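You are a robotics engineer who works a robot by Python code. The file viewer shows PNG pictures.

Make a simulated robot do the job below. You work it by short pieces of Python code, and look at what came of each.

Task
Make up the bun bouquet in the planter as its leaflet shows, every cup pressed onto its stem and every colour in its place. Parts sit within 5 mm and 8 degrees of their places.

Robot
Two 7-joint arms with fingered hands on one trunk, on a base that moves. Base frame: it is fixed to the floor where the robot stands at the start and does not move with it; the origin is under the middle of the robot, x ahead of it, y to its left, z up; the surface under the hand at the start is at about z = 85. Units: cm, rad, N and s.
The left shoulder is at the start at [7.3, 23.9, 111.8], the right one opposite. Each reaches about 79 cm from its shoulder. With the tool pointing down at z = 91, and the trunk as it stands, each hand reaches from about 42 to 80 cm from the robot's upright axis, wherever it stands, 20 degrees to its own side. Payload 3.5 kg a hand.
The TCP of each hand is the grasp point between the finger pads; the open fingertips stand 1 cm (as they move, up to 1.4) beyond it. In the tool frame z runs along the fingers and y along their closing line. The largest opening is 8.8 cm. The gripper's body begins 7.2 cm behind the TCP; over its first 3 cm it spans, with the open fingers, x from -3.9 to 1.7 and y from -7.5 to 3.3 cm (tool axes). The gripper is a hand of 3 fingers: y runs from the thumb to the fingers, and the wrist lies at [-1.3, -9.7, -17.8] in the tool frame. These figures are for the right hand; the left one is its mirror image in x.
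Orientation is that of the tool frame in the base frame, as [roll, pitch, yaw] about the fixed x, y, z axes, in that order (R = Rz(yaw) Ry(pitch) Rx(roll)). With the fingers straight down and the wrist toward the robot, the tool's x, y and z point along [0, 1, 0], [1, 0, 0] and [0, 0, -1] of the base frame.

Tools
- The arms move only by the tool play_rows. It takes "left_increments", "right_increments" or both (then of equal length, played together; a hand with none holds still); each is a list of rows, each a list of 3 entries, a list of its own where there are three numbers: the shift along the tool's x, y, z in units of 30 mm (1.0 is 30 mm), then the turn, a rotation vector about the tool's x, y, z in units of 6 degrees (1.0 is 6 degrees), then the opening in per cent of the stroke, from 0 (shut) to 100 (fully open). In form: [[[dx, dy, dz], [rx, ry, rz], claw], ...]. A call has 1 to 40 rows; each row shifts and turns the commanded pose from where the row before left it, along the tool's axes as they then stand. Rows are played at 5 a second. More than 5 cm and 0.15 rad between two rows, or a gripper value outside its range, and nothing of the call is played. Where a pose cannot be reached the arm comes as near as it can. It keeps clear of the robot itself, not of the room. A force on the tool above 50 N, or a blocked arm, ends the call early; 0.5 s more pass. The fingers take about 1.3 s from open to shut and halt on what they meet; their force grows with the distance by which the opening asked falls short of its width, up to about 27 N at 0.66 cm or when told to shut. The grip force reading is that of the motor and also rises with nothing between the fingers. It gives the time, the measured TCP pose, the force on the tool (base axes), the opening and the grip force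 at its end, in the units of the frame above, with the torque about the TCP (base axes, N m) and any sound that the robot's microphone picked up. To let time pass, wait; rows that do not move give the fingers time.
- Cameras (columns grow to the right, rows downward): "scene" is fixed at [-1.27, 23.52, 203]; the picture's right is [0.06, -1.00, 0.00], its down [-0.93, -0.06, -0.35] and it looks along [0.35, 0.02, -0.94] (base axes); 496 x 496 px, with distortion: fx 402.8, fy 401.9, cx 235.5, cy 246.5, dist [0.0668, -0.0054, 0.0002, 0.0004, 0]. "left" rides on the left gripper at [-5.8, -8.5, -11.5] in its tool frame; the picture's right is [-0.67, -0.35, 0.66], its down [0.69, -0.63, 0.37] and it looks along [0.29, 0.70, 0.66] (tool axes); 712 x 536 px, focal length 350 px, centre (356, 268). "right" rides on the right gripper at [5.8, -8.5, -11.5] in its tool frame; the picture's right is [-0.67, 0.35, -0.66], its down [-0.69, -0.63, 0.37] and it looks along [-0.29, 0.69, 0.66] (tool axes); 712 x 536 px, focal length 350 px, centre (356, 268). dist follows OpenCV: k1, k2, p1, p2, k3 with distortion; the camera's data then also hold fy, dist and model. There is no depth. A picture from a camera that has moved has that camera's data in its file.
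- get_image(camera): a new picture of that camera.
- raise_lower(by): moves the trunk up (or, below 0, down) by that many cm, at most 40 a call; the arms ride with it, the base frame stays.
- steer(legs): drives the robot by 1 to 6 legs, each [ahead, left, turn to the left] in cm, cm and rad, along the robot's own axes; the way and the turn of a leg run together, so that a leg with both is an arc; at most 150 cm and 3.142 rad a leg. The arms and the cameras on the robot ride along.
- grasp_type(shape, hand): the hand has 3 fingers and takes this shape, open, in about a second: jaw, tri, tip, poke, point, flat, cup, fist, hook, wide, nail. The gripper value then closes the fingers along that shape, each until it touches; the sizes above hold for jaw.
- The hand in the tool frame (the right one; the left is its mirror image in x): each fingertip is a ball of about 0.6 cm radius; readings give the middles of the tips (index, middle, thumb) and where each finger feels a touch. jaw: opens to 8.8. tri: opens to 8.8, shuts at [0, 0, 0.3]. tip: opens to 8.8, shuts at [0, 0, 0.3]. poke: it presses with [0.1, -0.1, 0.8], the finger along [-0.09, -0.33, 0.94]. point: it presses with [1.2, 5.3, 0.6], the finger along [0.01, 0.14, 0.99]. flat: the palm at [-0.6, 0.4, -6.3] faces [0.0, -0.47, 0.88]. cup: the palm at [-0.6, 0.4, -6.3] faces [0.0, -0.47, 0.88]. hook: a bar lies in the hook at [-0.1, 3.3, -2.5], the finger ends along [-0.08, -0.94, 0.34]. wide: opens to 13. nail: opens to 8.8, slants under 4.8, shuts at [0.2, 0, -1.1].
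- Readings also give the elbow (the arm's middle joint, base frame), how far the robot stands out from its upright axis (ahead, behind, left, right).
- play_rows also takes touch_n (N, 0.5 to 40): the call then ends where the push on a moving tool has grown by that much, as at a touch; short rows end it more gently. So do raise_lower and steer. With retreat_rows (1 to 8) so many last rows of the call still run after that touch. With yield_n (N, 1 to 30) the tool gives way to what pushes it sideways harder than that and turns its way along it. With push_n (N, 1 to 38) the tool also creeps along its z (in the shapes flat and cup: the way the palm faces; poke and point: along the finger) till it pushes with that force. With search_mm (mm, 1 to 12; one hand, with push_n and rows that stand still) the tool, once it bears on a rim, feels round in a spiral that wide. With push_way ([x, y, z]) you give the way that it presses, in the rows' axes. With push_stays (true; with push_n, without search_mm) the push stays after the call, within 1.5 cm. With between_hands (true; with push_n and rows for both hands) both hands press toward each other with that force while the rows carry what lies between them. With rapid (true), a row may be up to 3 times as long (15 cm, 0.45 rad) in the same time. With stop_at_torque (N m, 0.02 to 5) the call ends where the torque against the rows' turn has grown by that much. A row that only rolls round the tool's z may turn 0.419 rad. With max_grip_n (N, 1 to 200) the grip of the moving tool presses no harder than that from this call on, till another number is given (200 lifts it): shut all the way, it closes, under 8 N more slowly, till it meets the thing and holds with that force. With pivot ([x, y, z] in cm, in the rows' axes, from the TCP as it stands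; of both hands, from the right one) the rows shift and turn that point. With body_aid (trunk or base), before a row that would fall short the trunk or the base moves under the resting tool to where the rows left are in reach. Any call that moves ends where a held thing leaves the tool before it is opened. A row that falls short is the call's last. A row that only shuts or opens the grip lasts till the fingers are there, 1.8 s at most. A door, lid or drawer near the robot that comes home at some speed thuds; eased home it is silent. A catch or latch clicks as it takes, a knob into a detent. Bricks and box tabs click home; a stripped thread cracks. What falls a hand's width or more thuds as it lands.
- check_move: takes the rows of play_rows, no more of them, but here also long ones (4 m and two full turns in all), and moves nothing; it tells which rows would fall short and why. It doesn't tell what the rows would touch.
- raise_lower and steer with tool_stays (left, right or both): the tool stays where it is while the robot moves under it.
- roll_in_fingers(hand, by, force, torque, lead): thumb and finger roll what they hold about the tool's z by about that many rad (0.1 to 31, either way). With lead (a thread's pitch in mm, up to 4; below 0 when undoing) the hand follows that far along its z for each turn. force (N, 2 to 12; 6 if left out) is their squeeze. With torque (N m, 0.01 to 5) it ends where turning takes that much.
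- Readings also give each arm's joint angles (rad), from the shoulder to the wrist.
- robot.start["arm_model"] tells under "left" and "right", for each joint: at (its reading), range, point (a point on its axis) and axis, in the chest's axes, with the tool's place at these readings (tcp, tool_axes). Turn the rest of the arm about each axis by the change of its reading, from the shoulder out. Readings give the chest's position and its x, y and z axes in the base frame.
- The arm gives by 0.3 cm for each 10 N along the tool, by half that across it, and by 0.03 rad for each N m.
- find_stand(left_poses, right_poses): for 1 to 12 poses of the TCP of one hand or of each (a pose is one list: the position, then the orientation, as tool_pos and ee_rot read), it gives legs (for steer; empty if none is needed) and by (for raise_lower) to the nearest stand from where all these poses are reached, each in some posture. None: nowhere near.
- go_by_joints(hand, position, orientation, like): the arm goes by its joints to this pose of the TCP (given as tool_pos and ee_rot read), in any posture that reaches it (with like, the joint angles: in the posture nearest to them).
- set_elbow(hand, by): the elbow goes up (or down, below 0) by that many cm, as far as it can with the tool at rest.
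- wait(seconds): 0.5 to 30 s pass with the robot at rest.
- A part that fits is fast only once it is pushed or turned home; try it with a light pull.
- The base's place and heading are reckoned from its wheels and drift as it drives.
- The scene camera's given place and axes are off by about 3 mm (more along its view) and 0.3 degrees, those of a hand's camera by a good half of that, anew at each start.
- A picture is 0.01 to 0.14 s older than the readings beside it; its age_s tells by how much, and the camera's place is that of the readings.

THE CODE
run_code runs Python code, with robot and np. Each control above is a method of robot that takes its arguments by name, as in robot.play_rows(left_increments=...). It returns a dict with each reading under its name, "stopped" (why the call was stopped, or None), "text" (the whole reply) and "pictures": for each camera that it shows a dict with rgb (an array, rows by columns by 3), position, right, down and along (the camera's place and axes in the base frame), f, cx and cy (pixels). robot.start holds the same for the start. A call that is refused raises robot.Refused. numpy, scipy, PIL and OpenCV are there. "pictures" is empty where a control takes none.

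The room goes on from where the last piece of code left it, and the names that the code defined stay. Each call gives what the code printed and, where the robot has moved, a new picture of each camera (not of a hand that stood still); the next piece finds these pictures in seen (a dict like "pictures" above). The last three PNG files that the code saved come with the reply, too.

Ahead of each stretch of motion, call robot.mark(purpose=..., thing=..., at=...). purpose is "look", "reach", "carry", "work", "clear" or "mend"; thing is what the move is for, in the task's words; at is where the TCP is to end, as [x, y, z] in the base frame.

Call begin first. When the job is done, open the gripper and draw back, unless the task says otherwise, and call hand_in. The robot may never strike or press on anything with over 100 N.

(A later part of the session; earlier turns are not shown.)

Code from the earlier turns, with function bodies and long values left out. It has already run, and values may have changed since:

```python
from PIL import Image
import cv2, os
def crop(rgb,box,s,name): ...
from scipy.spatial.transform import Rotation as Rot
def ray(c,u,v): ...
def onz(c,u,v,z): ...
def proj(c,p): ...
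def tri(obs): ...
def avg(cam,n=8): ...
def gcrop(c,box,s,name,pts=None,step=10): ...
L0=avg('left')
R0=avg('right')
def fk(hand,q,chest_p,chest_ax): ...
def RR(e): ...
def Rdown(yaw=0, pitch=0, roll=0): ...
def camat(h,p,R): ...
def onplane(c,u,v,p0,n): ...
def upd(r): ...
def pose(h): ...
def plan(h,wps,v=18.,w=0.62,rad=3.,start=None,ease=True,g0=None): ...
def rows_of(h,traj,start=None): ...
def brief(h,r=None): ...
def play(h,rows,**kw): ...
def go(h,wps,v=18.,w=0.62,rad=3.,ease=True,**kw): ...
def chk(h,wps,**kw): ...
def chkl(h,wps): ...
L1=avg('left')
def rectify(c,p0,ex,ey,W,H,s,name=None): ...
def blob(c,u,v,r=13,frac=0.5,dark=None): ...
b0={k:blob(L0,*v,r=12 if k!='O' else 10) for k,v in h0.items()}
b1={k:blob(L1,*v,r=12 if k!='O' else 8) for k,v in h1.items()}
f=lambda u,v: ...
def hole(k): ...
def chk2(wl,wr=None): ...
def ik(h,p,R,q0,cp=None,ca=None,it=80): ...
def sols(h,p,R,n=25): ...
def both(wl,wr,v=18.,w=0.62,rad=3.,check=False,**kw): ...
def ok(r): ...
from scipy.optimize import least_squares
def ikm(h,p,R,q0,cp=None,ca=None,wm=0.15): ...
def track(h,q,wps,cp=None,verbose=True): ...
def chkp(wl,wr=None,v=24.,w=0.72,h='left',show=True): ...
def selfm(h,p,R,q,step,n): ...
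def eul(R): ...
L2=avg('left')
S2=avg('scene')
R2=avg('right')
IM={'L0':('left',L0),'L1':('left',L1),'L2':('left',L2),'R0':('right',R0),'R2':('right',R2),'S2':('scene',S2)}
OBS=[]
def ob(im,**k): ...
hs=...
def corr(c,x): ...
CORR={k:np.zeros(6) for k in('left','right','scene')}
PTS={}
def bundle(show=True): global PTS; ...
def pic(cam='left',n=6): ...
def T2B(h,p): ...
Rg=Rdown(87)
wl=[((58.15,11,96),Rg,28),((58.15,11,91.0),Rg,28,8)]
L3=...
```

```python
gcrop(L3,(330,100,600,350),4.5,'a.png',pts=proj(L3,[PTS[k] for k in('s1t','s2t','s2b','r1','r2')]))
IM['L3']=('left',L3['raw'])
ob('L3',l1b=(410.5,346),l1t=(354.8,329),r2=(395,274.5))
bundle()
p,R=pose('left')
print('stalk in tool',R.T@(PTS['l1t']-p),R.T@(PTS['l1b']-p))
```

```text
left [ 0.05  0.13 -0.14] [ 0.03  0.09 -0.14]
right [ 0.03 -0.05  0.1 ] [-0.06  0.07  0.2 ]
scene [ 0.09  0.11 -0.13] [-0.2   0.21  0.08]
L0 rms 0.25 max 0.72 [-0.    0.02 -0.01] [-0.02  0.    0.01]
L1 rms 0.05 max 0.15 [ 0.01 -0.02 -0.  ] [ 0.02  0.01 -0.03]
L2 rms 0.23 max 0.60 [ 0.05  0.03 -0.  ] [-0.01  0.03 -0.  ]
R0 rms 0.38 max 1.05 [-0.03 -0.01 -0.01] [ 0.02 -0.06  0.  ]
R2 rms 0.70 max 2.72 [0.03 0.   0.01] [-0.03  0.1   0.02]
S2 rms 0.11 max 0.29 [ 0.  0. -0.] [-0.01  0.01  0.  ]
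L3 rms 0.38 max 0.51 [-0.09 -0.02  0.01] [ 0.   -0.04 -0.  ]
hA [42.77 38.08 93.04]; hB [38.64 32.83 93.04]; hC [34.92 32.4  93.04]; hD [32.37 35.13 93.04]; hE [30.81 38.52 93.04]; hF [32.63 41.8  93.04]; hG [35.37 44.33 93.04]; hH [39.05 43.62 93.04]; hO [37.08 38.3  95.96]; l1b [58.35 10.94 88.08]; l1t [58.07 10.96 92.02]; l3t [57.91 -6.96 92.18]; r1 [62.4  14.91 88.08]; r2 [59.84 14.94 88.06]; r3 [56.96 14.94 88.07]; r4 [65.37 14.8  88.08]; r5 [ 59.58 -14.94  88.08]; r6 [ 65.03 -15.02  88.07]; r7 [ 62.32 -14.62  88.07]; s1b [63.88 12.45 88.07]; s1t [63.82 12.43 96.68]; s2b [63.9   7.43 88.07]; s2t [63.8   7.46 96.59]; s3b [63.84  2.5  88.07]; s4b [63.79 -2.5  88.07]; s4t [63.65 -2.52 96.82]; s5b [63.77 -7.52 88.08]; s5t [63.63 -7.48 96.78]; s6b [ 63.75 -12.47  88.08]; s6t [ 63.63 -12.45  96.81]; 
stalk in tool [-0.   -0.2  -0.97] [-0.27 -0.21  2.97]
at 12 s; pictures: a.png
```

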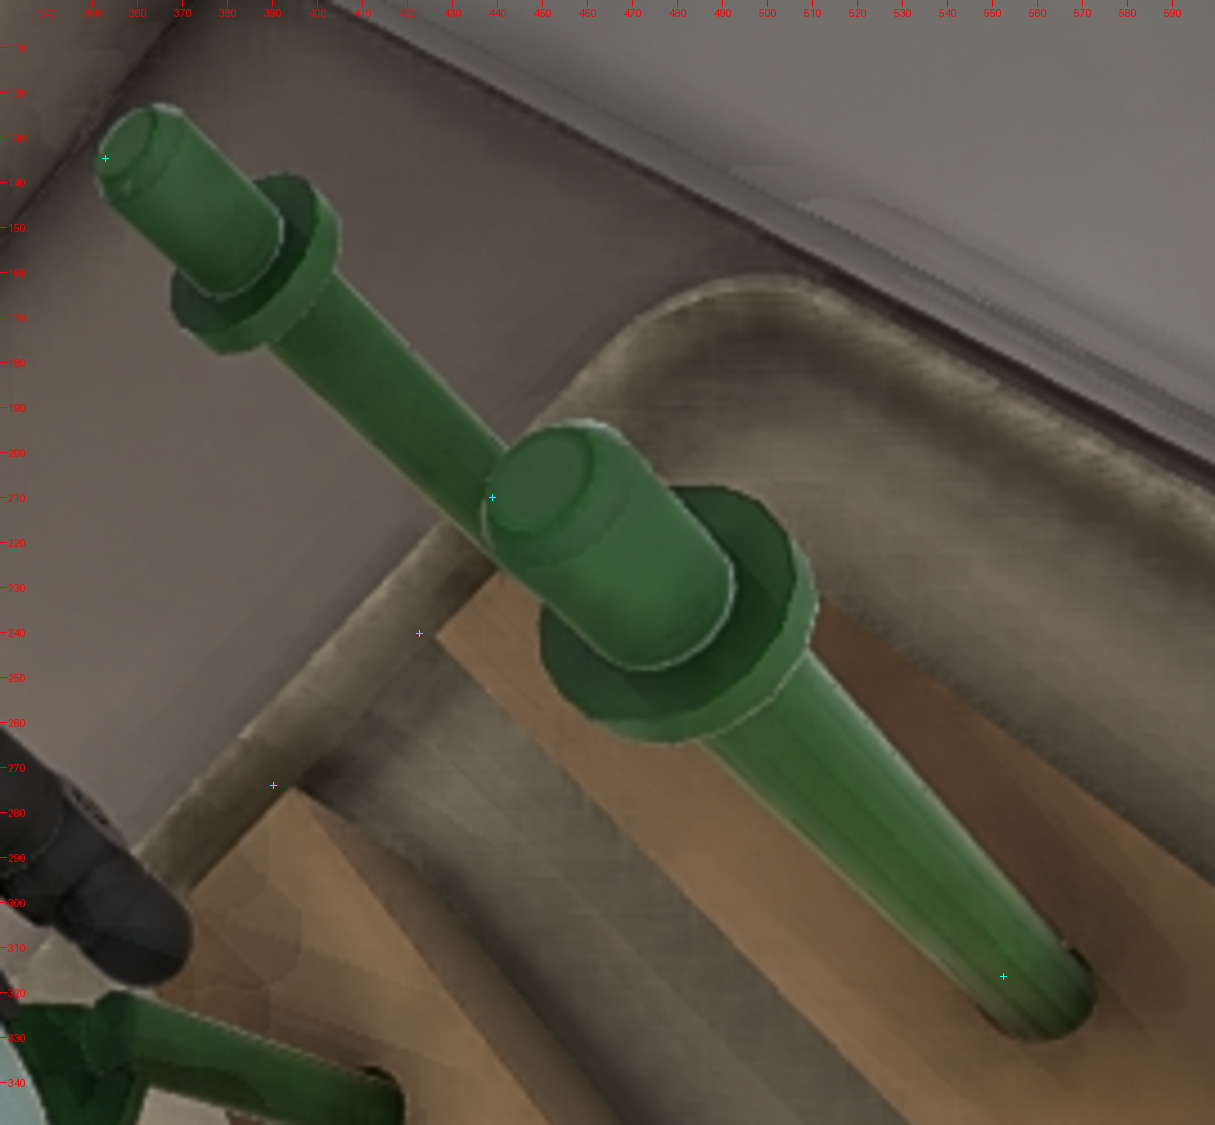

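```python
ob('L3',s1t=(358.3,130.5),s2t=(449.5,206),s2b=(560.5,318.5),r1=(426,241))
robot.mark(purpose='reach',thing='first leaf',at=[58.1,10.97,91.05])
r=play('left',[[[-0.05/3,-0.18/3,0],[0,0,0],14],[[0,0,0],[0,0,0],0]],max_grip_n=12)
print(r['text'])
L4=pic()
gcrop(L4,(290,250,500,440),6,'a.png',pts=proj(L4,np.r_[T2B('left',r['left_fingertips']),[PTS['l1t'],PTS['l1b']]]))
```

```text
t=14.1 left pos=[58.21 11.03 90.9 ] yaw=86.9 z_ax=[0.003, 0.003, -1.0] F=[0.3, -0.3, 0.3] T=[0.01, -0.04, -0.02] open=0.41 ff=12.4 stopped=None
time: 14.1
left_tool_pos: [58.21, 11.03, 90.9]
left_ee_rot: [3.138, 0.003, 3.087]
left_force: [0.3, -0.3, 0.3]
left_wrist_torque: [0.01, -0.04, -0.02]
left_opening: 0.41
left_finger_force: 12.4
left_shape: tip
left_fingertips: [[-0.34, 0.78, 0.35], [0.69, -0.38, -4.37], [0.17, -0.74, 0.22]]
left_touch: [[-0.15, 0.38, 0.31], -, [0.07, -0.35, 0.18]]
left_joint angles: [2.124, 0.33, -2.257, 1.124, 2.545, -1.754, 3.0]
left_elbow: [36.89, 17.53, 123.0]
right_tool_pos: [42.92, -30.08, 113.99]
right_ee_rot: [3.139, -0.004, 1.572]
right_force: [-1.0, -1.0, 0.4]
right_wrist_torque: [0.02, 0.03, -0.01]
right_opening: 8.78
right_finger_force: 0.1
right_shape: jaw
right_fingertips: [[0.56, 4.86, 0.24], [-0.86, 4.96, 0.22], [-0.04, -4.98, 0.05]]
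right_joint angles: [2.04, 1.833, -1.318, 2.215, -1.976, 1.618, -2.742]
right_elbow: [13.04, -51.12, 124.66]
left joints allow a turn about the tool's z of: [2.094, -0.175]
trunk travel left (down, up): [-20.0, 25.5]
robot x, y, heading: [-0.0, 0.1, 0.003]
stands out: [65.3, 23.0, 30.1, 58.6]
chest position: [2.53, -0.2, 112.24]
chest axes: [[0.9849, 0.0002, -0.1732], [0.0, 1.0, 0.0013], [0.1732, -0.0013, 0.9849]]
at 14 s; pictures: scene, left, a.png
```

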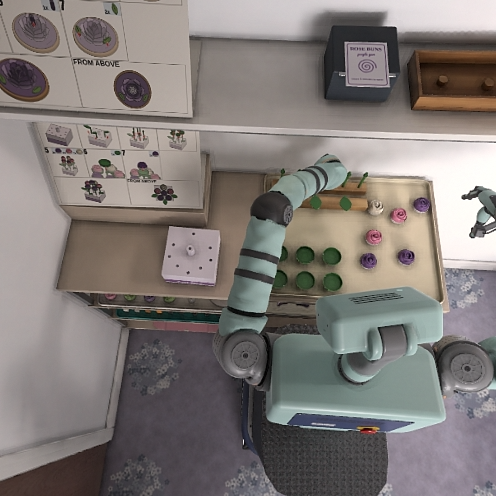

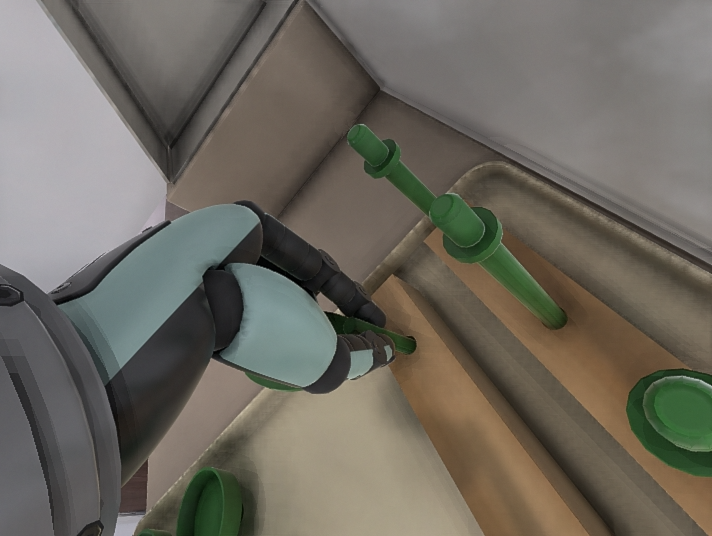

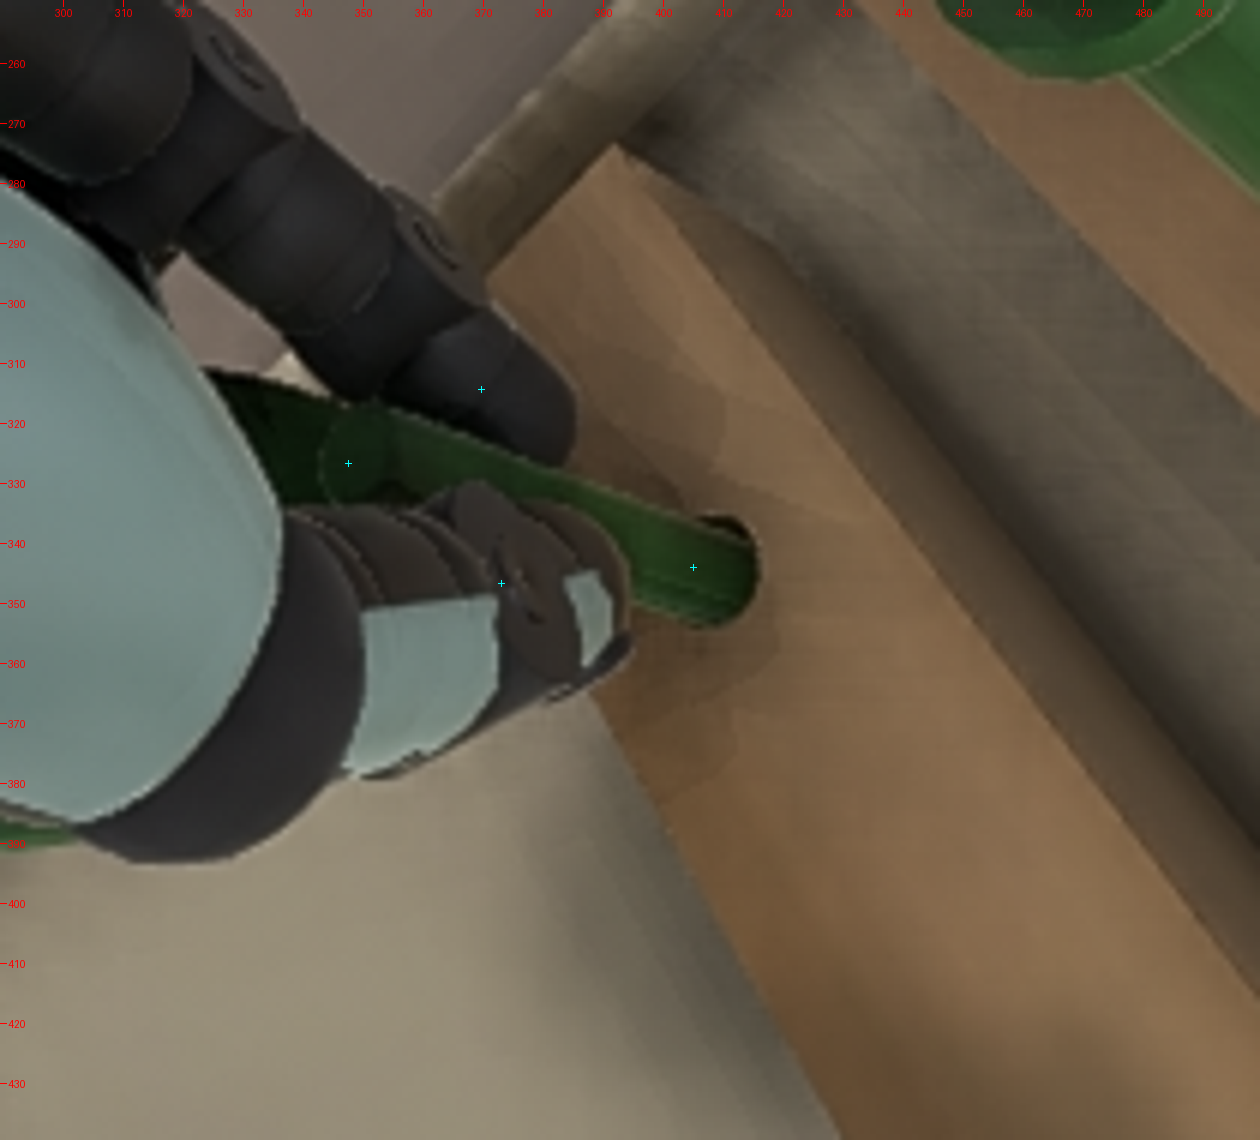

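```python
p,R=pose('left')
wl=[(p+np.array([-0.3,0,4]),None,0,8),(p+np.array([-1.5,1.5,8]),Rdown(80),0,12)]
if chkp(wl):
    robot.mark(purpose='carry',thing='first leaf',at=wl[-1][0].tolist())
    r=go('left',wl); print(r['left_fingertips'],r.get('left_touch'),r['left_joint angles'])
    L5=pic();S5=pic('scene')
    gcrop(L5,(220,280,480,420),5,'a.png')
    gcrop(S5,(240,140,370,230),8,'b.png')
```

```text
n=5 ['every row is in reach']
t=16.0 left pos=[56.8 12.6 99. ] yaw=80.1 z_ax=[0.003, -0.003, -1.0] F=[0.0, 0.3, -0.3] T=[0.01, 0.0, -0.03] open=0.56 ff=11.9 stopped=None
[[-0.34, 0.78, 0.35], [0.74, -0.19, -4.9], [0.03, -0.73, 0.27]] [[-0.24, 0.42, 0.3], None, [0.03, -0.27, 0.14]] [2.306, 0.499, -2.218, 1.344, 2.524, -1.785, 2.929]
at 16 s; pictures: scene, left, a.png, b.png
```

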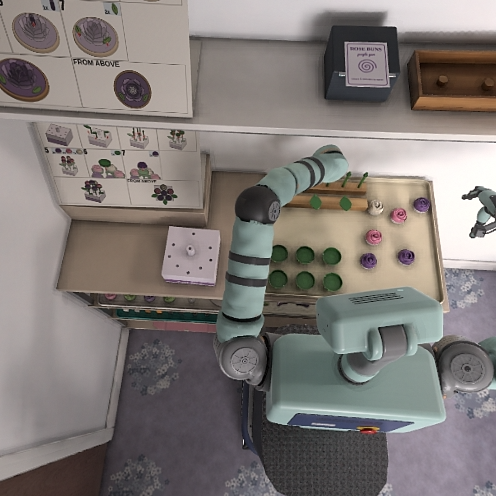

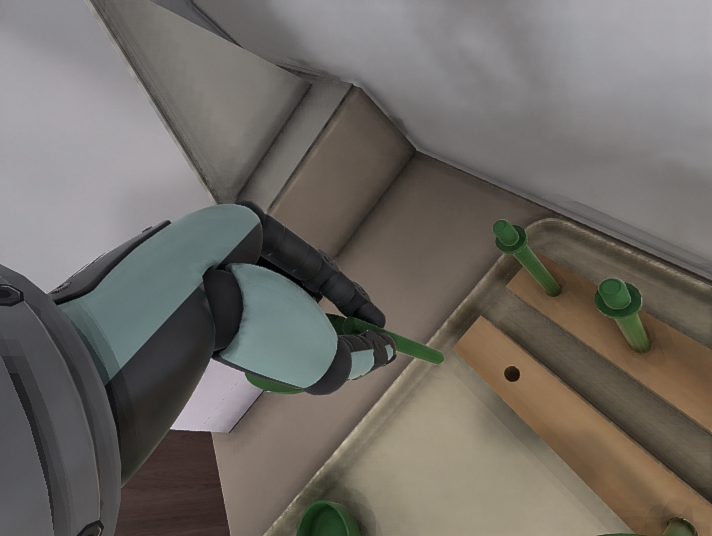

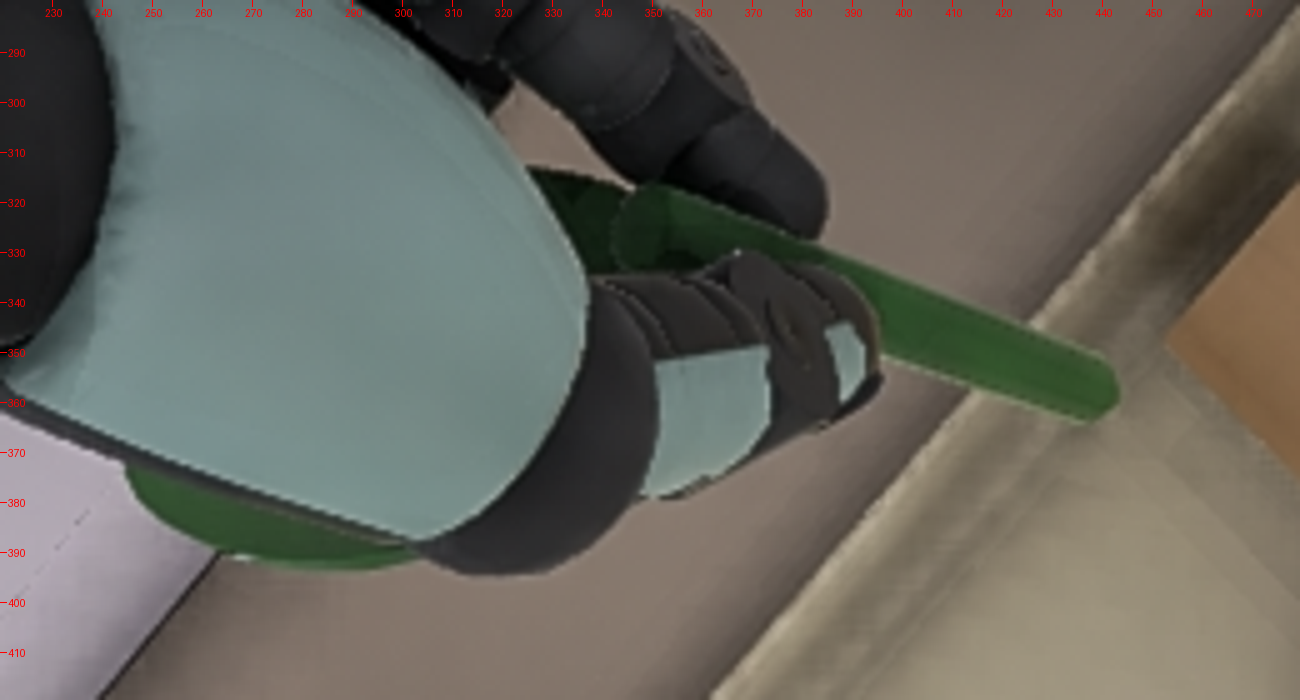

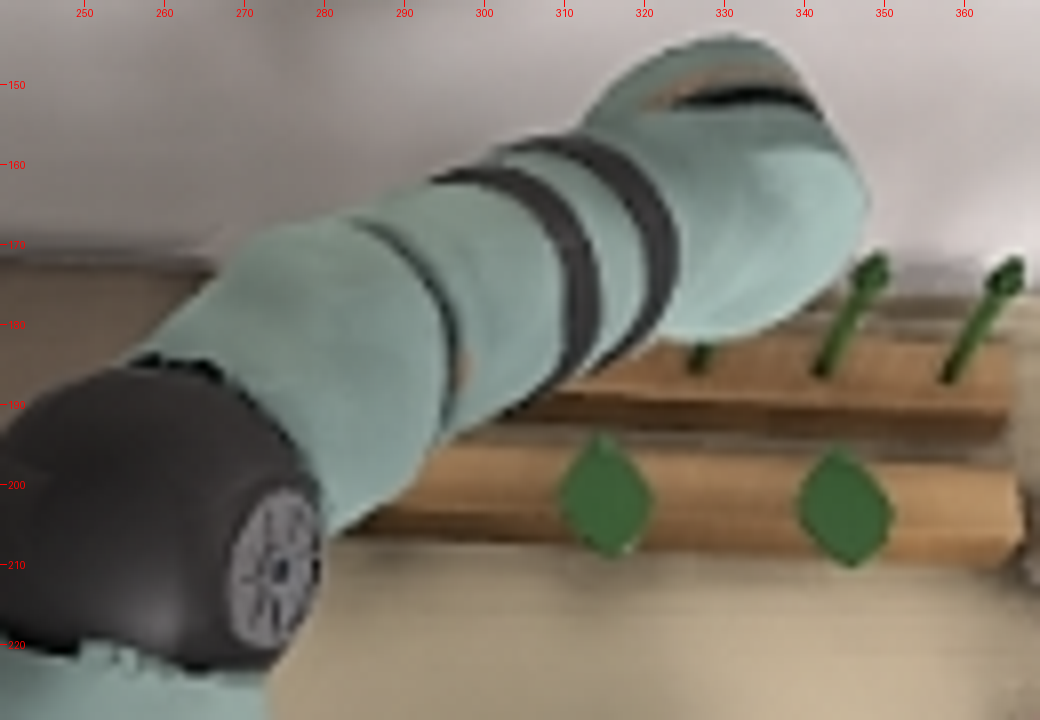

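```python
ob('L3'); bundle(False)
def green(c,box,s=4):
    im=cv2.resize(c['rgb'][box[1]:box[3],box[0]:box[2]].astype(np.float32),None,fx=s,fy=s,interpolation=cv2.INTER_CUBIC)
    im=cv2.GaussianBlur(im,(0,0),1.2);R_,G_,B_=im[...,0],im[...,1],im[...,2]
    return im,((G_-B_)/(G_+B_+6)>0.10)&((G_-R_)/(G_+R_+6)>0.085)
def contour(c,box,seeds,s=4,minbg=55,step=6,teal=True):
    im,m=green(c,box,s); m=cv2.morphologyEx(m.astype(np.uint8),cv2.MORPH_OPEN,np.ones((5,5),np.uint8)); n,lab=cv2.connectedComponents(m); out=[]
    ks={lab[int((v-box[1]+.5)*s),int((u-box[0]+.5)*s)] for u,v in seeds}-{0}
    mm=np.isin(lab,list(ks)).astype(np.uint8); sm=cv2.GaussianBlur(mm.astype(np.float32),(0,0),3); gy,gx=np.gradient(sm)
    for cs in cv2.findContours(mm,cv2.RETR_EXTERNAL,cv2.CHAIN_APPROX_NONE)[0]:
        for x,y in cs[::step,0]:
            nrm=-np.array([gx[y,x],gy[y,x]]);nrm/=np.linalg.norm(nrm)+1e-9; a,b=(np.array([x,y])+nrm*3*s).round().astype(int)
            if not(0<=a<im.shape[1] and 0<=b<im.shape[0]): continue
            bg=im[b,a]
            if bg.mean()<minbg or (teal and bg[1]>bg[0]*1.04): continue
            out.append(((x+.5)/s-.5+box[0],(y+.5)/s-.5+box[1]))
    return np.array(out)
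def sdist(c,pieces,pts):
    d=[]
    for P in pieces:
        uv=proj(c,P); h=uv[cv2.convexHull(uv.astype(np.float32),returnPoints=False)[:,0]]
        a=h;b=np.roll(h,-1,0);e=b-a;L=(e**2).sum(1)+1e-12
        w=pts[:,None]-a[None];t=np.clip((w*e).sum(2)/L,0,1);dist=np.linalg.norm(w-t[...,None]*e,axis=2).min(1)
        cr=e[None,:,0]*w[...,1]-e[None,:,1]*w[...,0]; ins=(cr>=0).all(1)|(cr<=0).all(1)
        d.append(np.where(ins,-dist,dist))
    return np.min(d,0)
TH=np.linspace(0,2*np.pi,28,endpoint=False)
def ring(r,z): return np.c_[r*np.cos(TH),r*np.sin(TH),np.full(len(TH),z)]
def leafmodel(m,Ls=6.5):
    al,L,W,h,t,r,s0,pw=m; s=np.linspace(0,1,21); w=W*np.sin(np.pi*(s0+(1-s0)*s))**pw if False else W*np.maximum(np.sin(np.pi*(s0+(1-s0)*s)),1e-6)**pw
    ex=np.array([np.cos(al),0,np.sin(al)]);n=np.array([-np.sin(al),0,np.cos(al)])
    o=np.concatenate([s[:,None]*L*ex+sg*w[:,None]*np.array([0,1,0])+k*t/2*n+[0,0,-h] for sg in(1,-1) for k in(1,-1)])
    return [o,np.r_[ring(r,0),ring(r,-Ls+.2),ring(r-.12,-Ls)]]
def place(pieces,p,R): return [P@R.T+p for P in pieces]
def frame(zdir,yaw):
    z=zdir/np.linalg.norm(zdir);x=np.array([np.cos(yaw),np.sin(yaw),0]);x-=z*(x@z);x/=np.linalg.norm(x);return np.c_[x,np.cross(z,x),z]
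def cc(n): return corr(IM[n][1],CORR[IM[n][0]])
views=[]
for n,box,seed in [('L2',(410,350,545,440),(470,400)),('L0',(620,60,705,125),(660,90)),('R0',(0,205,90,265),(40,240))]:
    c=cc(n);pts=contour(c,box,[seed],minbg=45); views.append((c,pts,box)); print(n,len(pts))
def f(x):
    Rl=frame(np.array([x[12],x[13],1]),x[11]);pc=place(leafmodel(x[:8],4.3),x[8:11],Rl)
    return np.concatenate([sdist(c,pc,pts) for c,pts,_ in views]+[(x[8:11]-PTS['l1t'])/.03,(x[8:11]+Rl@[0,0,-3.95]-PTS['l1b'])[:2]/.03])
x0=np.r_[0.5,6.3,1.7,.3,.3,.38,.03,.8,PTS['l1t'],np.pi,-.07,0]
s=least_squares(f,x0,loss='soft_l1',f_scale=.5);print(s.x,np.degrees(s.x[[0,11]]),np.sqrt((s.fun**2).mean()));LM=s.x[:8];xl=s.x
def overlay(c,pieces,box,s,pts=None):
    im=cv2.resize(c['rgb'][box[1]:box[3],box[0]:box[2]],None,fx=s,fy=s,interpolation=cv2.INTER_CUBIC); im=np.clip(im*1.3,0,255).astype(np.uint8)
    T=lambda uv:((uv-box[:2]+.5)*s-.5)
    for P in pieces:
        h=cv2.convexHull(T(proj(c,P)).astype(np.float32)); cv2.polylines(im,[(h*16).round().astype(np.int32)],True,(255,255,0),1,cv2.LINE_AA,4)
    if pts is not None:
        for q in T(np.atleast_2d(pts)): cv2.circle(im,(int(round(q[0])),int(round(q[1]))),2,(255,0,0),-1)
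    return im
def sheet(ims,name,horizontal=True):
    H=max(i.shape[0] for i in ims);W=max(i.shape[1] for i in ims)
    Image.fromarray(np.hstack([np.pad(i,((0,H-i.shape[0]),(0,4),(0,0))) for i in ims]) if horizontal else np.vstack([np.pad(i,((0,4),(0,W-i.shape[1]),(0,0))) for i in ims])).save(name)
pc=place(leafmodel(xl[:8],4.0),xl[8:11],frame(np.array([xl[12],xl[13],1]),xl[11]))
sheet([overlay(c,pc,box,4,pts) for c,pts,box in views],'a.png')
```

```text
L2 169
L0 99
R0 115
[ 0.37  5.7   1.68  0.32  0.28  0.32  0.    0.74 58.1  10.95 92.06  3.13 -0.07  0.  ] [ 21.37 179.58] 0.6818767292107757
at 16 s; pictures: a.png
```

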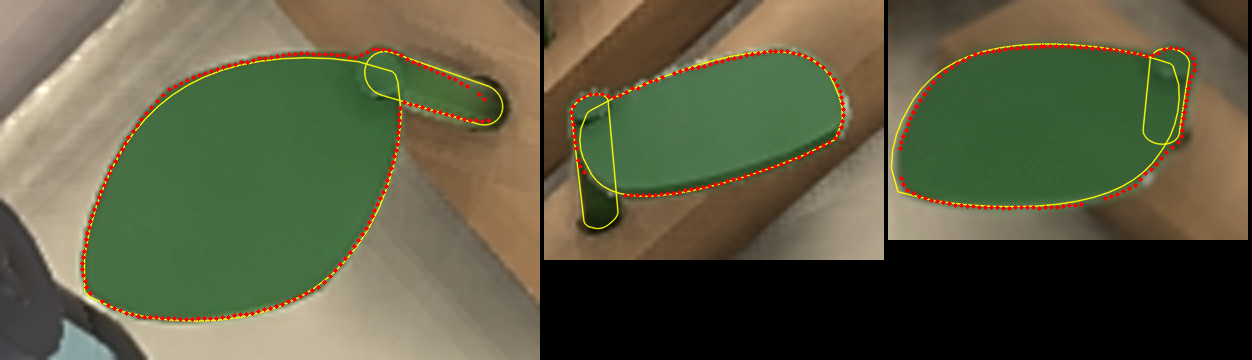

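```python
def toolcam(c):
    p,R=c['pose']; d=dict(c); d['position']=R.T@(c['position']-p)
    for k in('right','down','along'): d[k]=R.T@c[k]
    return d
LM[5]=0.36
def fitleaf(c,pts,mid,tilt0,yaw0,top=None,Ls=None,st=(0.05,0.05),ztop=-1.1):
    tc=toolcam(c)
    def mk(x): return x[:3],frame(np.array([x[3],x[4],-1]),x[5]),x[6]
    def f(x):
        o,Rl,L=mk(x); g=o-Rl[:,2]*((mid[2]-o[2])/-Rl[2,2])
        r=[sdist(tc,place(leafmodel(LM,L),o,Rl),pts)/0.7/np.sqrt(max(1,len(pts)/25)),(g-mid)[:2]/.07,[(o[2]-ztop)/.15],(x[3:5]-tilt0)/st,[(L-6.7)/.5 if Ls is None else (L-Ls)/.03]]
        if top is not None: r.append((proj(tc,o)-top)/1.0)
        return np.concatenate(r)
    s=least_squares(f,np.r_[mid[:2],ztop,tilt0,yaw0,6.7 if Ls is None else Ls],loss='soft_l1'); o,Rl,L=mk(s.x)
    print('top',o,'tilt',np.degrees(s.x[3:5]),'yaw %.1f'%np.degrees(s.x[5]),'L %.2f'%L,'bottom',o-Rl[:,2]*L,'cost %.1f'%s.cost)
    return o,Rl,L
box=(230,295,460,405)
pts=np.r_[contour(L5,box,[(420,350),(275,387)]),[(326,313),(335,314.3),(342,316.3)]]
o,Rl,Ls=fitleaf(L5,pts,np.array([-.1,.05,.22]),np.array([.07,0]),0.3,top=np.array([347.3,325]))
sheet([overlay(toolcam(L5),place(leafmodel(LM,Ls),o,Rl),box,5,pts)],'a.png')
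p,R=L3['pose'];print('before closing, blade yaw in tool',np.degrees(np.arctan2(*(R.T@[-1,0,0])[1::-1])))
```

```text
top [ 0.21  0.14 -0.99] tilt [3.98 4.25] yaw -350.4 L 6.42 bottom [-0.23 -0.34  5.4 ] cost 25.6
before closing, blade yaw in tool -3.1273068506565282
at 16 s; pictures: a.png
```

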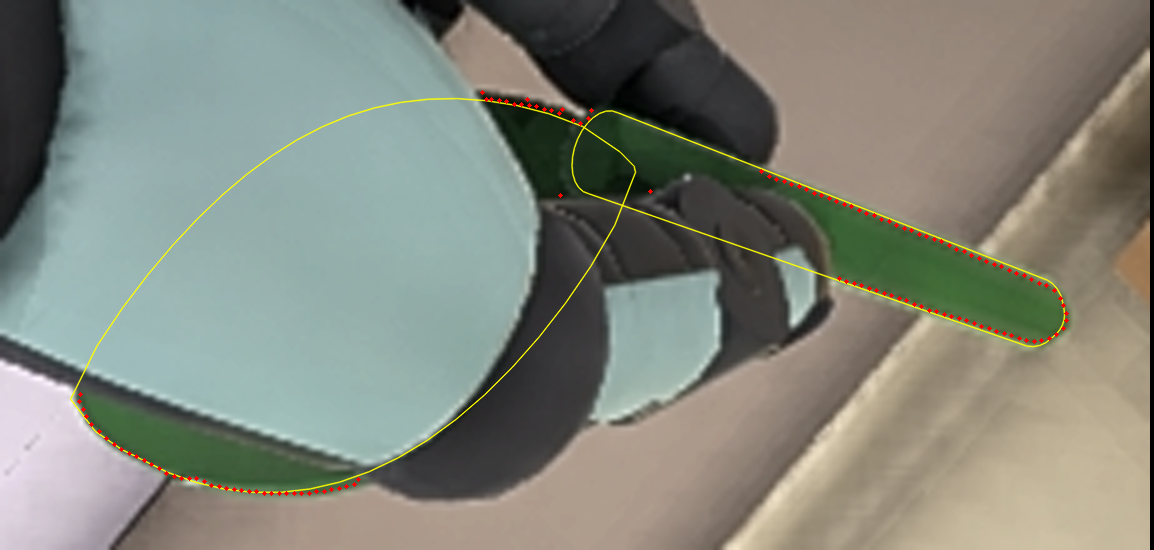

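```python
def azim(v): return np.degrees(np.arctan2(v[1],v[0]))
def leafpose(hk,o,Rl,L,dz,az,hp=None):
    Rw=frame(np.array([0,0,1.]),np.radians(az))@Rl.T; hp=PTS['h'+hk] if hp is None else hp
    return hp+[0,0,dz]-Rw@(o-Rl[:,2]*L),Rw
pG,RG=leafpose('G',o,Rl,Ls,1.2,105.8);print(pG,azim(RG[:,1]),RG[:,2])
wl=[((46,27,104),Rdown(45),0),(pG+[1,-1,4],RG,0),(pG,RG,0,8)]
if chkp(wl+[(pG-[0,0,4],RG)],v=18,w=.62):
    robot.mark(purpose='carry',thing='first leaf',at=pG.tolist())
    r=go('left',wl); print(r['left_fingertips'],r.get('left_touch'),r['left_joint angles'],r['left_elbow'])
    L6=pic();S6=pic('scene')
    sheet([overlay(toolcam(L6),place(leafmodel(LM,Ls),o,Rl),(230,280,520,430),4,proj(L6,[PTS['hG'],PTS['hG']+[0,0,1.2]]))],'a.png')
    gcrop(S6,(130,200,240,300),8,'b.png')
```

```text
[35.44 44.16 99.61] 25.158307090627375 [ 0.04  0.09 -0.99]
  n=15 ['every row is in reach']
t=20.4 left pos=[35.45 44.15 99.61] yaw=25.1 z_ax=[0.033, 0.09, -0.995] F=[-0.2, 0.5, -0.7] T=[0.01, -0.01, -0.01] open=0.55 ff=5.3 stopped=None
[[-0.1, 0.79, 0.32], [0.74, -0.19, -4.9], [-0.17, -0.82, 0.12]] [[0.01, 0.4, 0.28], None, [0.04, -0.44, 0.18]] [2.302, 2.386, -2.087, 2.503, 1.466, -1.545, 1.501] [-0.75, 52.06, 115.08]
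at 20 s; pictures: scene, left, a.png, b.png
```

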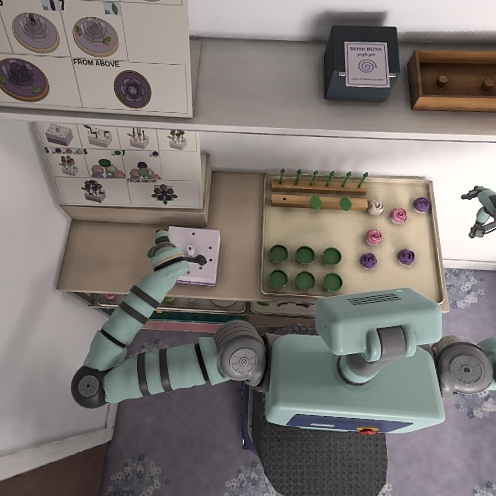

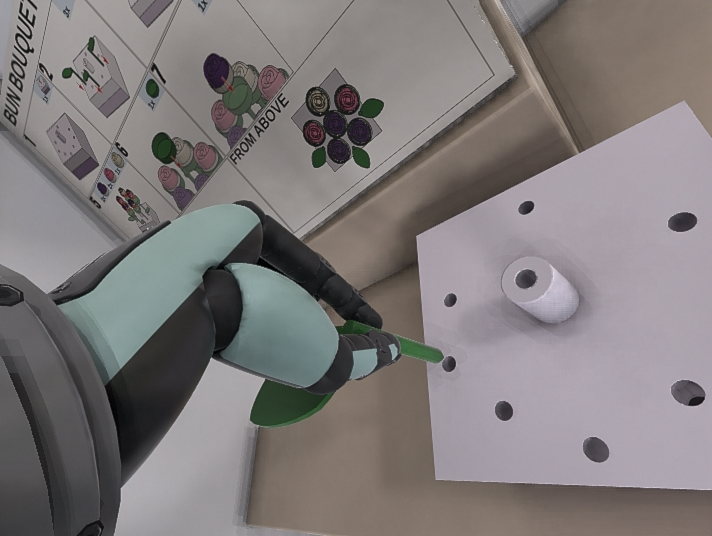

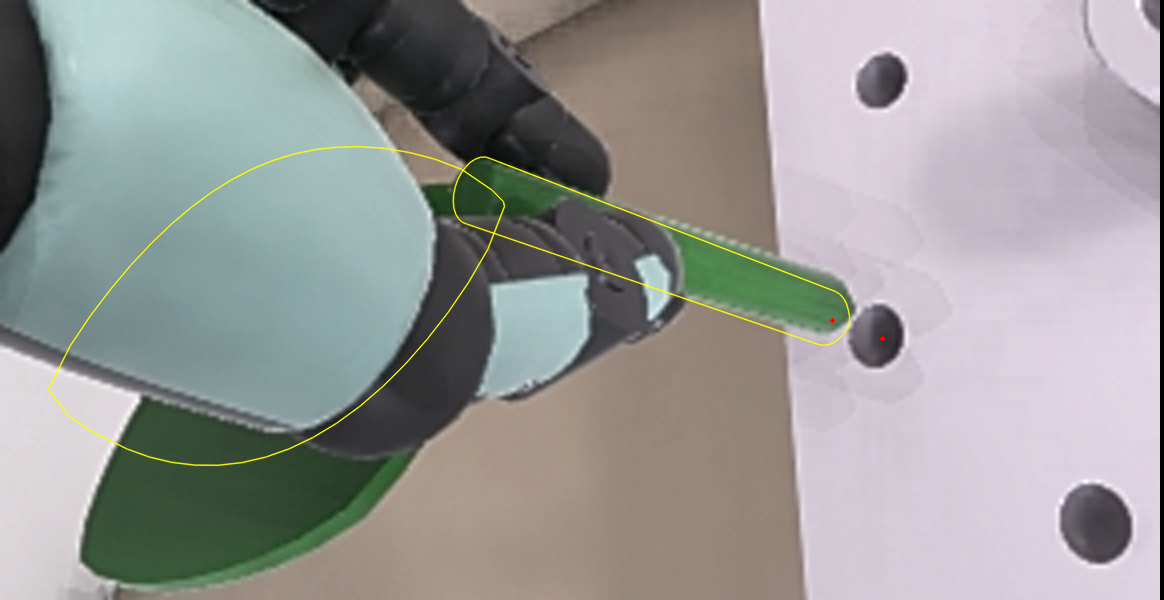

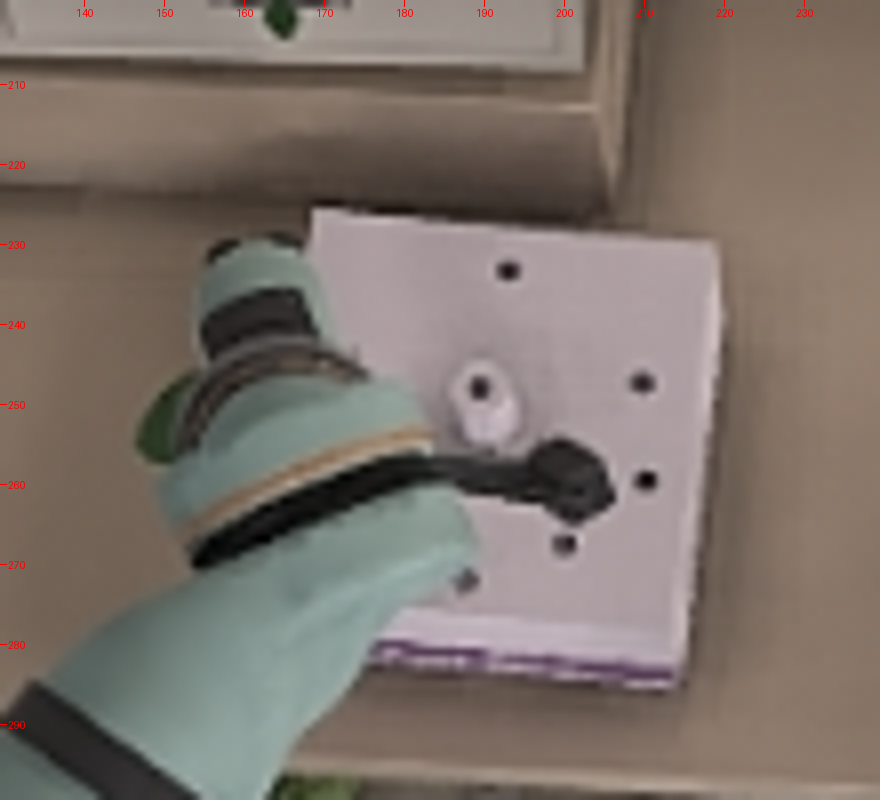

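```python
def blob2(c,u,v,r):
    g=c['rgb'].astype(float).mean(2); u0,v0=int(round(u)),int(round(v))
    if u0-r<0 or v0-r<0 or u0+r>=g.shape[1] or v0+r>=g.shape[0]: return None
    w=g[v0-r:v0+r+1,u0-r:u0+r+1]; W=cv2.resize(w,None,fx=8,fy=8,interpolation=cv2.INTER_CUBIC)
    bg=np.median(np.r_[w[0],w[-1],w[:,0],w[:,-1]]); m=(W<bg*0.74).astype(np.uint8)
    n,lab=cv2.connectedComponents(m); k=lab[int((v-v0+r+.5)*8),int((u-u0+r+.5)*8)]
    if k==0: return None
    pts=max(cv2.findContours((lab==k).astype(np.uint8),cv2.RETR_EXTERNAL,cv2.CHAIN_APPROX_NONE)[0],key=len)[:,0,:].astype(float)
    if len(pts)<30 or pts.min()<1 or pts.max()>W.shape[0]-2: return None
    pts=(pts+.5)/8-.5+[u0-r,v0-r]; e=cv2.fitEllipse(pts.astype(np.float32))
    if abs(cv2.contourArea(pts.astype(np.float32))/(np.pi*e[1][0]*e[1][1]/4)-1)>0.03: return None
    return np.array(e[0]),np.array(e[1])
def findholes(c,keys='ABCDEFGHO'):
    out={}
    for k in keys:
        P=PTS['h'+k]
        if (P-c['position'])@c['along']<3: continue
        uv=proj(c,P); rr=np.linalg.norm(proj(c,P+ring(.44,0))-uv,axis=1)
        b=blob2(c,*uv,int(rr.max()+5))
        if b is not None and 0.75<b[1].max()/2/rr.max()<1.25 and 0.75<b[1].min()/2/rr.min()<1.25: out[k]=b[0]
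    return out
def local(c,obs,sp=0.12,sr=0.0015):
    """camera pose refined on known points: obs = [(xyz,uv)]"""
    P=np.array([o[0] for o in obs]);U=np.array([o[1] for o in obs])
    s=least_squares(lambda x:np.r_[(np.atleast_2d(proj(corr(c,x),P))-U).ravel()/.4,x[:3]/sp,x[3:]/sr],np.zeros(6),loss='soft_l1')
    d=corr(c,s.x); d['shift']=d['position']-c['position']; print('camera shift',d['shift'],'rot',np.degrees(s.x[3:]),'res %.2f'%abs(s.fun[:-6]*.4).max()); return d
hh=findholes(L6);print(hh)
IM['L6']=('left',L6['raw']);ob('L6',**{'h'+k:v for k,v in hh.items()});ob('L6',pFL=(416.5,236),pNL=(435.3,480),pFR=(684,100.5));bundle()
def recal(c,cam='left'):
    d=corr(c['raw'],CORR[cam]);d['raw']=c['raw'];d['pose']=c['pose'];return d
L6=recal(L6)
box=(230,295,460,435)
pts=contour(L6,box,[(420,350),(280,405)])
o,Rl,Ls=fitleaf(L6,pts,np.array([0.02,-.02,.22]),np.array([.07,0.05]),-0.3,top=np.array([349,326.5]))
sheet([overlay(toolcam(L6),place(leafmodel(LM,Ls),o,Rl),box,5,pts)],'a.png')
```

```text
{'A': array([525.86, 207.31]), 'B': array([682.05, 221.69]), 'E': array([595.48, 449.37]), 'F': array([503.53, 410.48]), 'G': array([448.72, 363.73]), 'H': array([449.99, 299.83]), 'O': array([525.74, 278.72])}
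left [ 0.04  0.2  -0.1 ] [ 0.22  0.16 -0.16]
right [ 0.08 -0.07  0.07] [-0.06  0.06  0.23]
scene [ 0.07  0.11 -0.34] [-0.19  0.2   0.13]
L0 rms 0.25 max 0.78 [-0.04  0.02  0.  ] [-0.   -0.04  0.03]
L1 rms 0.08 max 0.32 [ 0.02 -0.03  0.  ] [ 0.04  0.03 -0.03]
L2 rms 0.33 max 0.66 [ 0.05  0.   -0.03] [-0.04  0.01  0.01]
R0 rms 0.40 max 1.06 [-0.02 -0.01 -0.01] [ 0.01 -0.06  0.  ]
R2 rms 0.70 max 2.69 [0.03 0.   0.01] [-0.02  0.09  0.02]
S2 rms 0.12 max 0.30 [ 0.  0. -0.] [-0.01  0.01  0.01]
L3 rms 0.36 max 0.70 [-0.1   0.01  0.19] [ 0.04 -0.01 -0.02]
L6 rms 0.06 max 0.21 [ 0.02  0.01 -0.04] [-0.01  0.02 -0.01]
hA [42.93 38.16 92.8 ]; hB [38.75 32.89 92.8 ]; hC [35.   32.46 92.8 ]; hD [32.45 35.21 92.8 ]; hE [30.9  38.64 92.8 ]; hF [32.73 41.92 92.8 ]; hG [35.5  44.46 92.8 ]; hH [39.2  43.74 92.8 ]; hO [37.19 38.37 95.82]; l1b [58.37 10.94 88.17]; l1t [58.09 10.95 92.05]; l3t [57.91 -6.97 92.26]; pFL [45.15 45.69 92.61]; pFR [44.47 30.57 92.69]; pNL [30.01 46.57 92.25]; r1 [62.39 14.88 88.18]; r2 [59.86 14.91 88.14]; r3 [56.99 14.92 88.16]; r4 [65.38 14.77 88.17]; r5 [ 59.57 -14.94  88.17]; r6 [ 65.02 -15.02  88.17]; r7 [ 62.31 -14.62  88.16]; s1b [63.89 12.44 88.16]; s1t [63.84 12.4  96.77]; s2b [63.88  7.42 88.16]; s2t [63.8   7.44 96.74]; s3b [63.84  2.48 88.17]; s4b [63.79 -2.52 88.17]; s4t [63.65 -2.53 96.9 ]; s5b [63.77 -7.53 88.17]; s5t [63.63 -7.49 96.86]; s6b [ 63.74 -12.47  88.17]; s6t [ 63.62 -12.46  96.89]; 
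top [ 0.19  0.04 -0.89] tilt [5.53 3.63] yaw -12.3 L 6.08 bottom [-0.39 -0.34  5.15] cost 160.5
at 20 s; pictures: a.png
```

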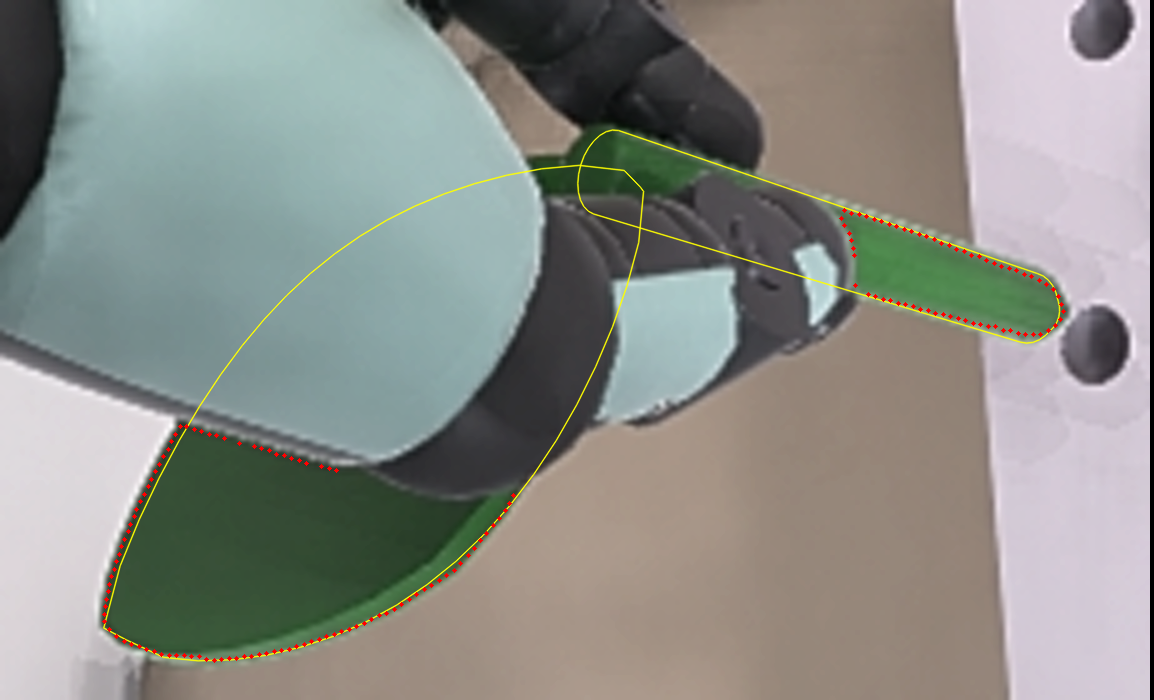

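```python
from scipy.ndimage import map_coordinates
def contour(c,box,seeds,s=4,minbg=55,step=6,teal=True,excl=()):
    im,m=green(c,box,s); m=cv2.morphologyEx(m.astype(np.uint8),cv2.MORPH_OPEN,np.ones((5,5),np.uint8)); n,lab=cv2.connectedComponents(m); out=[]
    ks={lab[int((v-box[1]+.5)*s),int((u-box[0]+.5)*s)] for u,v in seeds}-{0}
    mm=np.isin(lab,list(ks)).astype(np.uint8); sm=cv2.GaussianBlur(mm.astype(np.float32),(0,0),4); gy,gx=np.gradient(sm)
    ts=np.linspace(-2.5,3,23)*s
    for cs in cv2.findContours(mm,cv2.RETR_EXTERNAL,cv2.CHAIN_APPROX_NONE)[0]:
        for x,y in cs[::step,0]:
            nrm=-np.array([gx[y,x],gy[y,x]]);nrm/=np.linalg.norm(nrm)+1e-9; a,b=(np.array([x,y])+nrm*3*s).round().astype(int)
            if not(0<=a<im.shape[1] and 0<=b<im.shape[0]): continue
            bg=im[b,a]
            if bg.mean()<minbg or (teal and bg[1]>bg[0]*1.04): continue
            pr=map_coordinates(im[...,0],[y+ts*nrm[1],x+ts*nrm[0]],order=1,mode='nearest'); mid=(pr[:3].mean()+pr[-3:].mean())/2
            i=np.argmax(pr>mid)
            if i==0: continue
            t=ts[i-1]+(ts[i]-ts[i-1])*(mid-pr[i-1])/(pr[i]-pr[i-1]); q=((x+t*nrm[0]+.5)/s-.5+box[0],(y+t*nrm[1]+.5)/s-.5+box[1])
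            if any(cv2.pointPolygonTest(np.array(e,np.float32),(float(q[0]),float(q[1])),False)>=0 for e in excl): continue
            out.append(q)
    return np.array(out)
THUMB=[(215,250),(330,290),(385,315),(404,340),(404,362),(352,392),(330,400),(300,394),(215,366)]
pts=contour(L6,box,[(420,350),(280,405)],excl=[THUMB])
o,Rl,Ls=fitleaf(L6,pts,np.array([0.02,-.02,.22]),np.array([.07,0.05]),-0.3,top=np.array([348.5,326]))
sheet([overlay(toolcam(L6),place(leafmodel(LM,Ls),o,Rl),box,5,pts)],'a.png')
c=local(L6,[(PTS['h'+k],v) for k,v in hh.items()])
pG,RG=leafpose('G',o,Rl,Ls,0.55,105.8);print(pG,azim(RG[:,1]),RG[:,2])
wl=[(pG,RG,0,6)]
if chkp(wl+[(pG-[0,0,4],RG)],v=18,w=.62):
    robot.mark(purpose='carry',thing='first leaf',at=pG.tolist())
    r=go('left',wl,w=0.45); print(r['left_fingertips'],r.get('left_touch'),r['left_joint angles'],r['left_elbow'])
    L7=pic()
    sheet([overlay(toolcam(L7),place(leafmodel(LM,Ls),o,Rl),(230,280,520,440),4,proj(L7,[PTS['hG'],PTS['hG']+[0,0,.55]]))],'b.png')
```

```text
top [ 0.15  0.01 -0.91] tilt [3.68 1.  ] yaw -11.6 L 6.60 bottom [-0.27 -0.11  5.67] cost 9.9
camera shift [-0.03 -0.04  0.  ] rot [-0.01  0.   -0.01] res 0.08
[35.52 44.37 99.02] 4.088814411427709 [ 0.01  0.07 -1.  ]
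  n=5 ['every row is in reach']
t=22.2 left pos=[35.45 44.39 98.97] yaw=4.4 z_ax=[0.014, 0.066, -0.998] F=[-0.8, 0.2, 0.7] T=[-0.04, 0.04, 0.01] open=0.68 ff=5.2 stopped=None
[[-0.1, 0.79, 0.32], [0.74, -0.19, -4.9], [-0.12, -0.87, 0.19]] [[0.04, 0.37, 0.3], None, [-0.09, -0.51, 0.24]] [2.185, 2.433, -1.99, 2.395, 1.632, -1.232, 0.862] [-2.36, 51.63, 115.17]
at 22 s; pictures: scene, left, a.png, b.png
```

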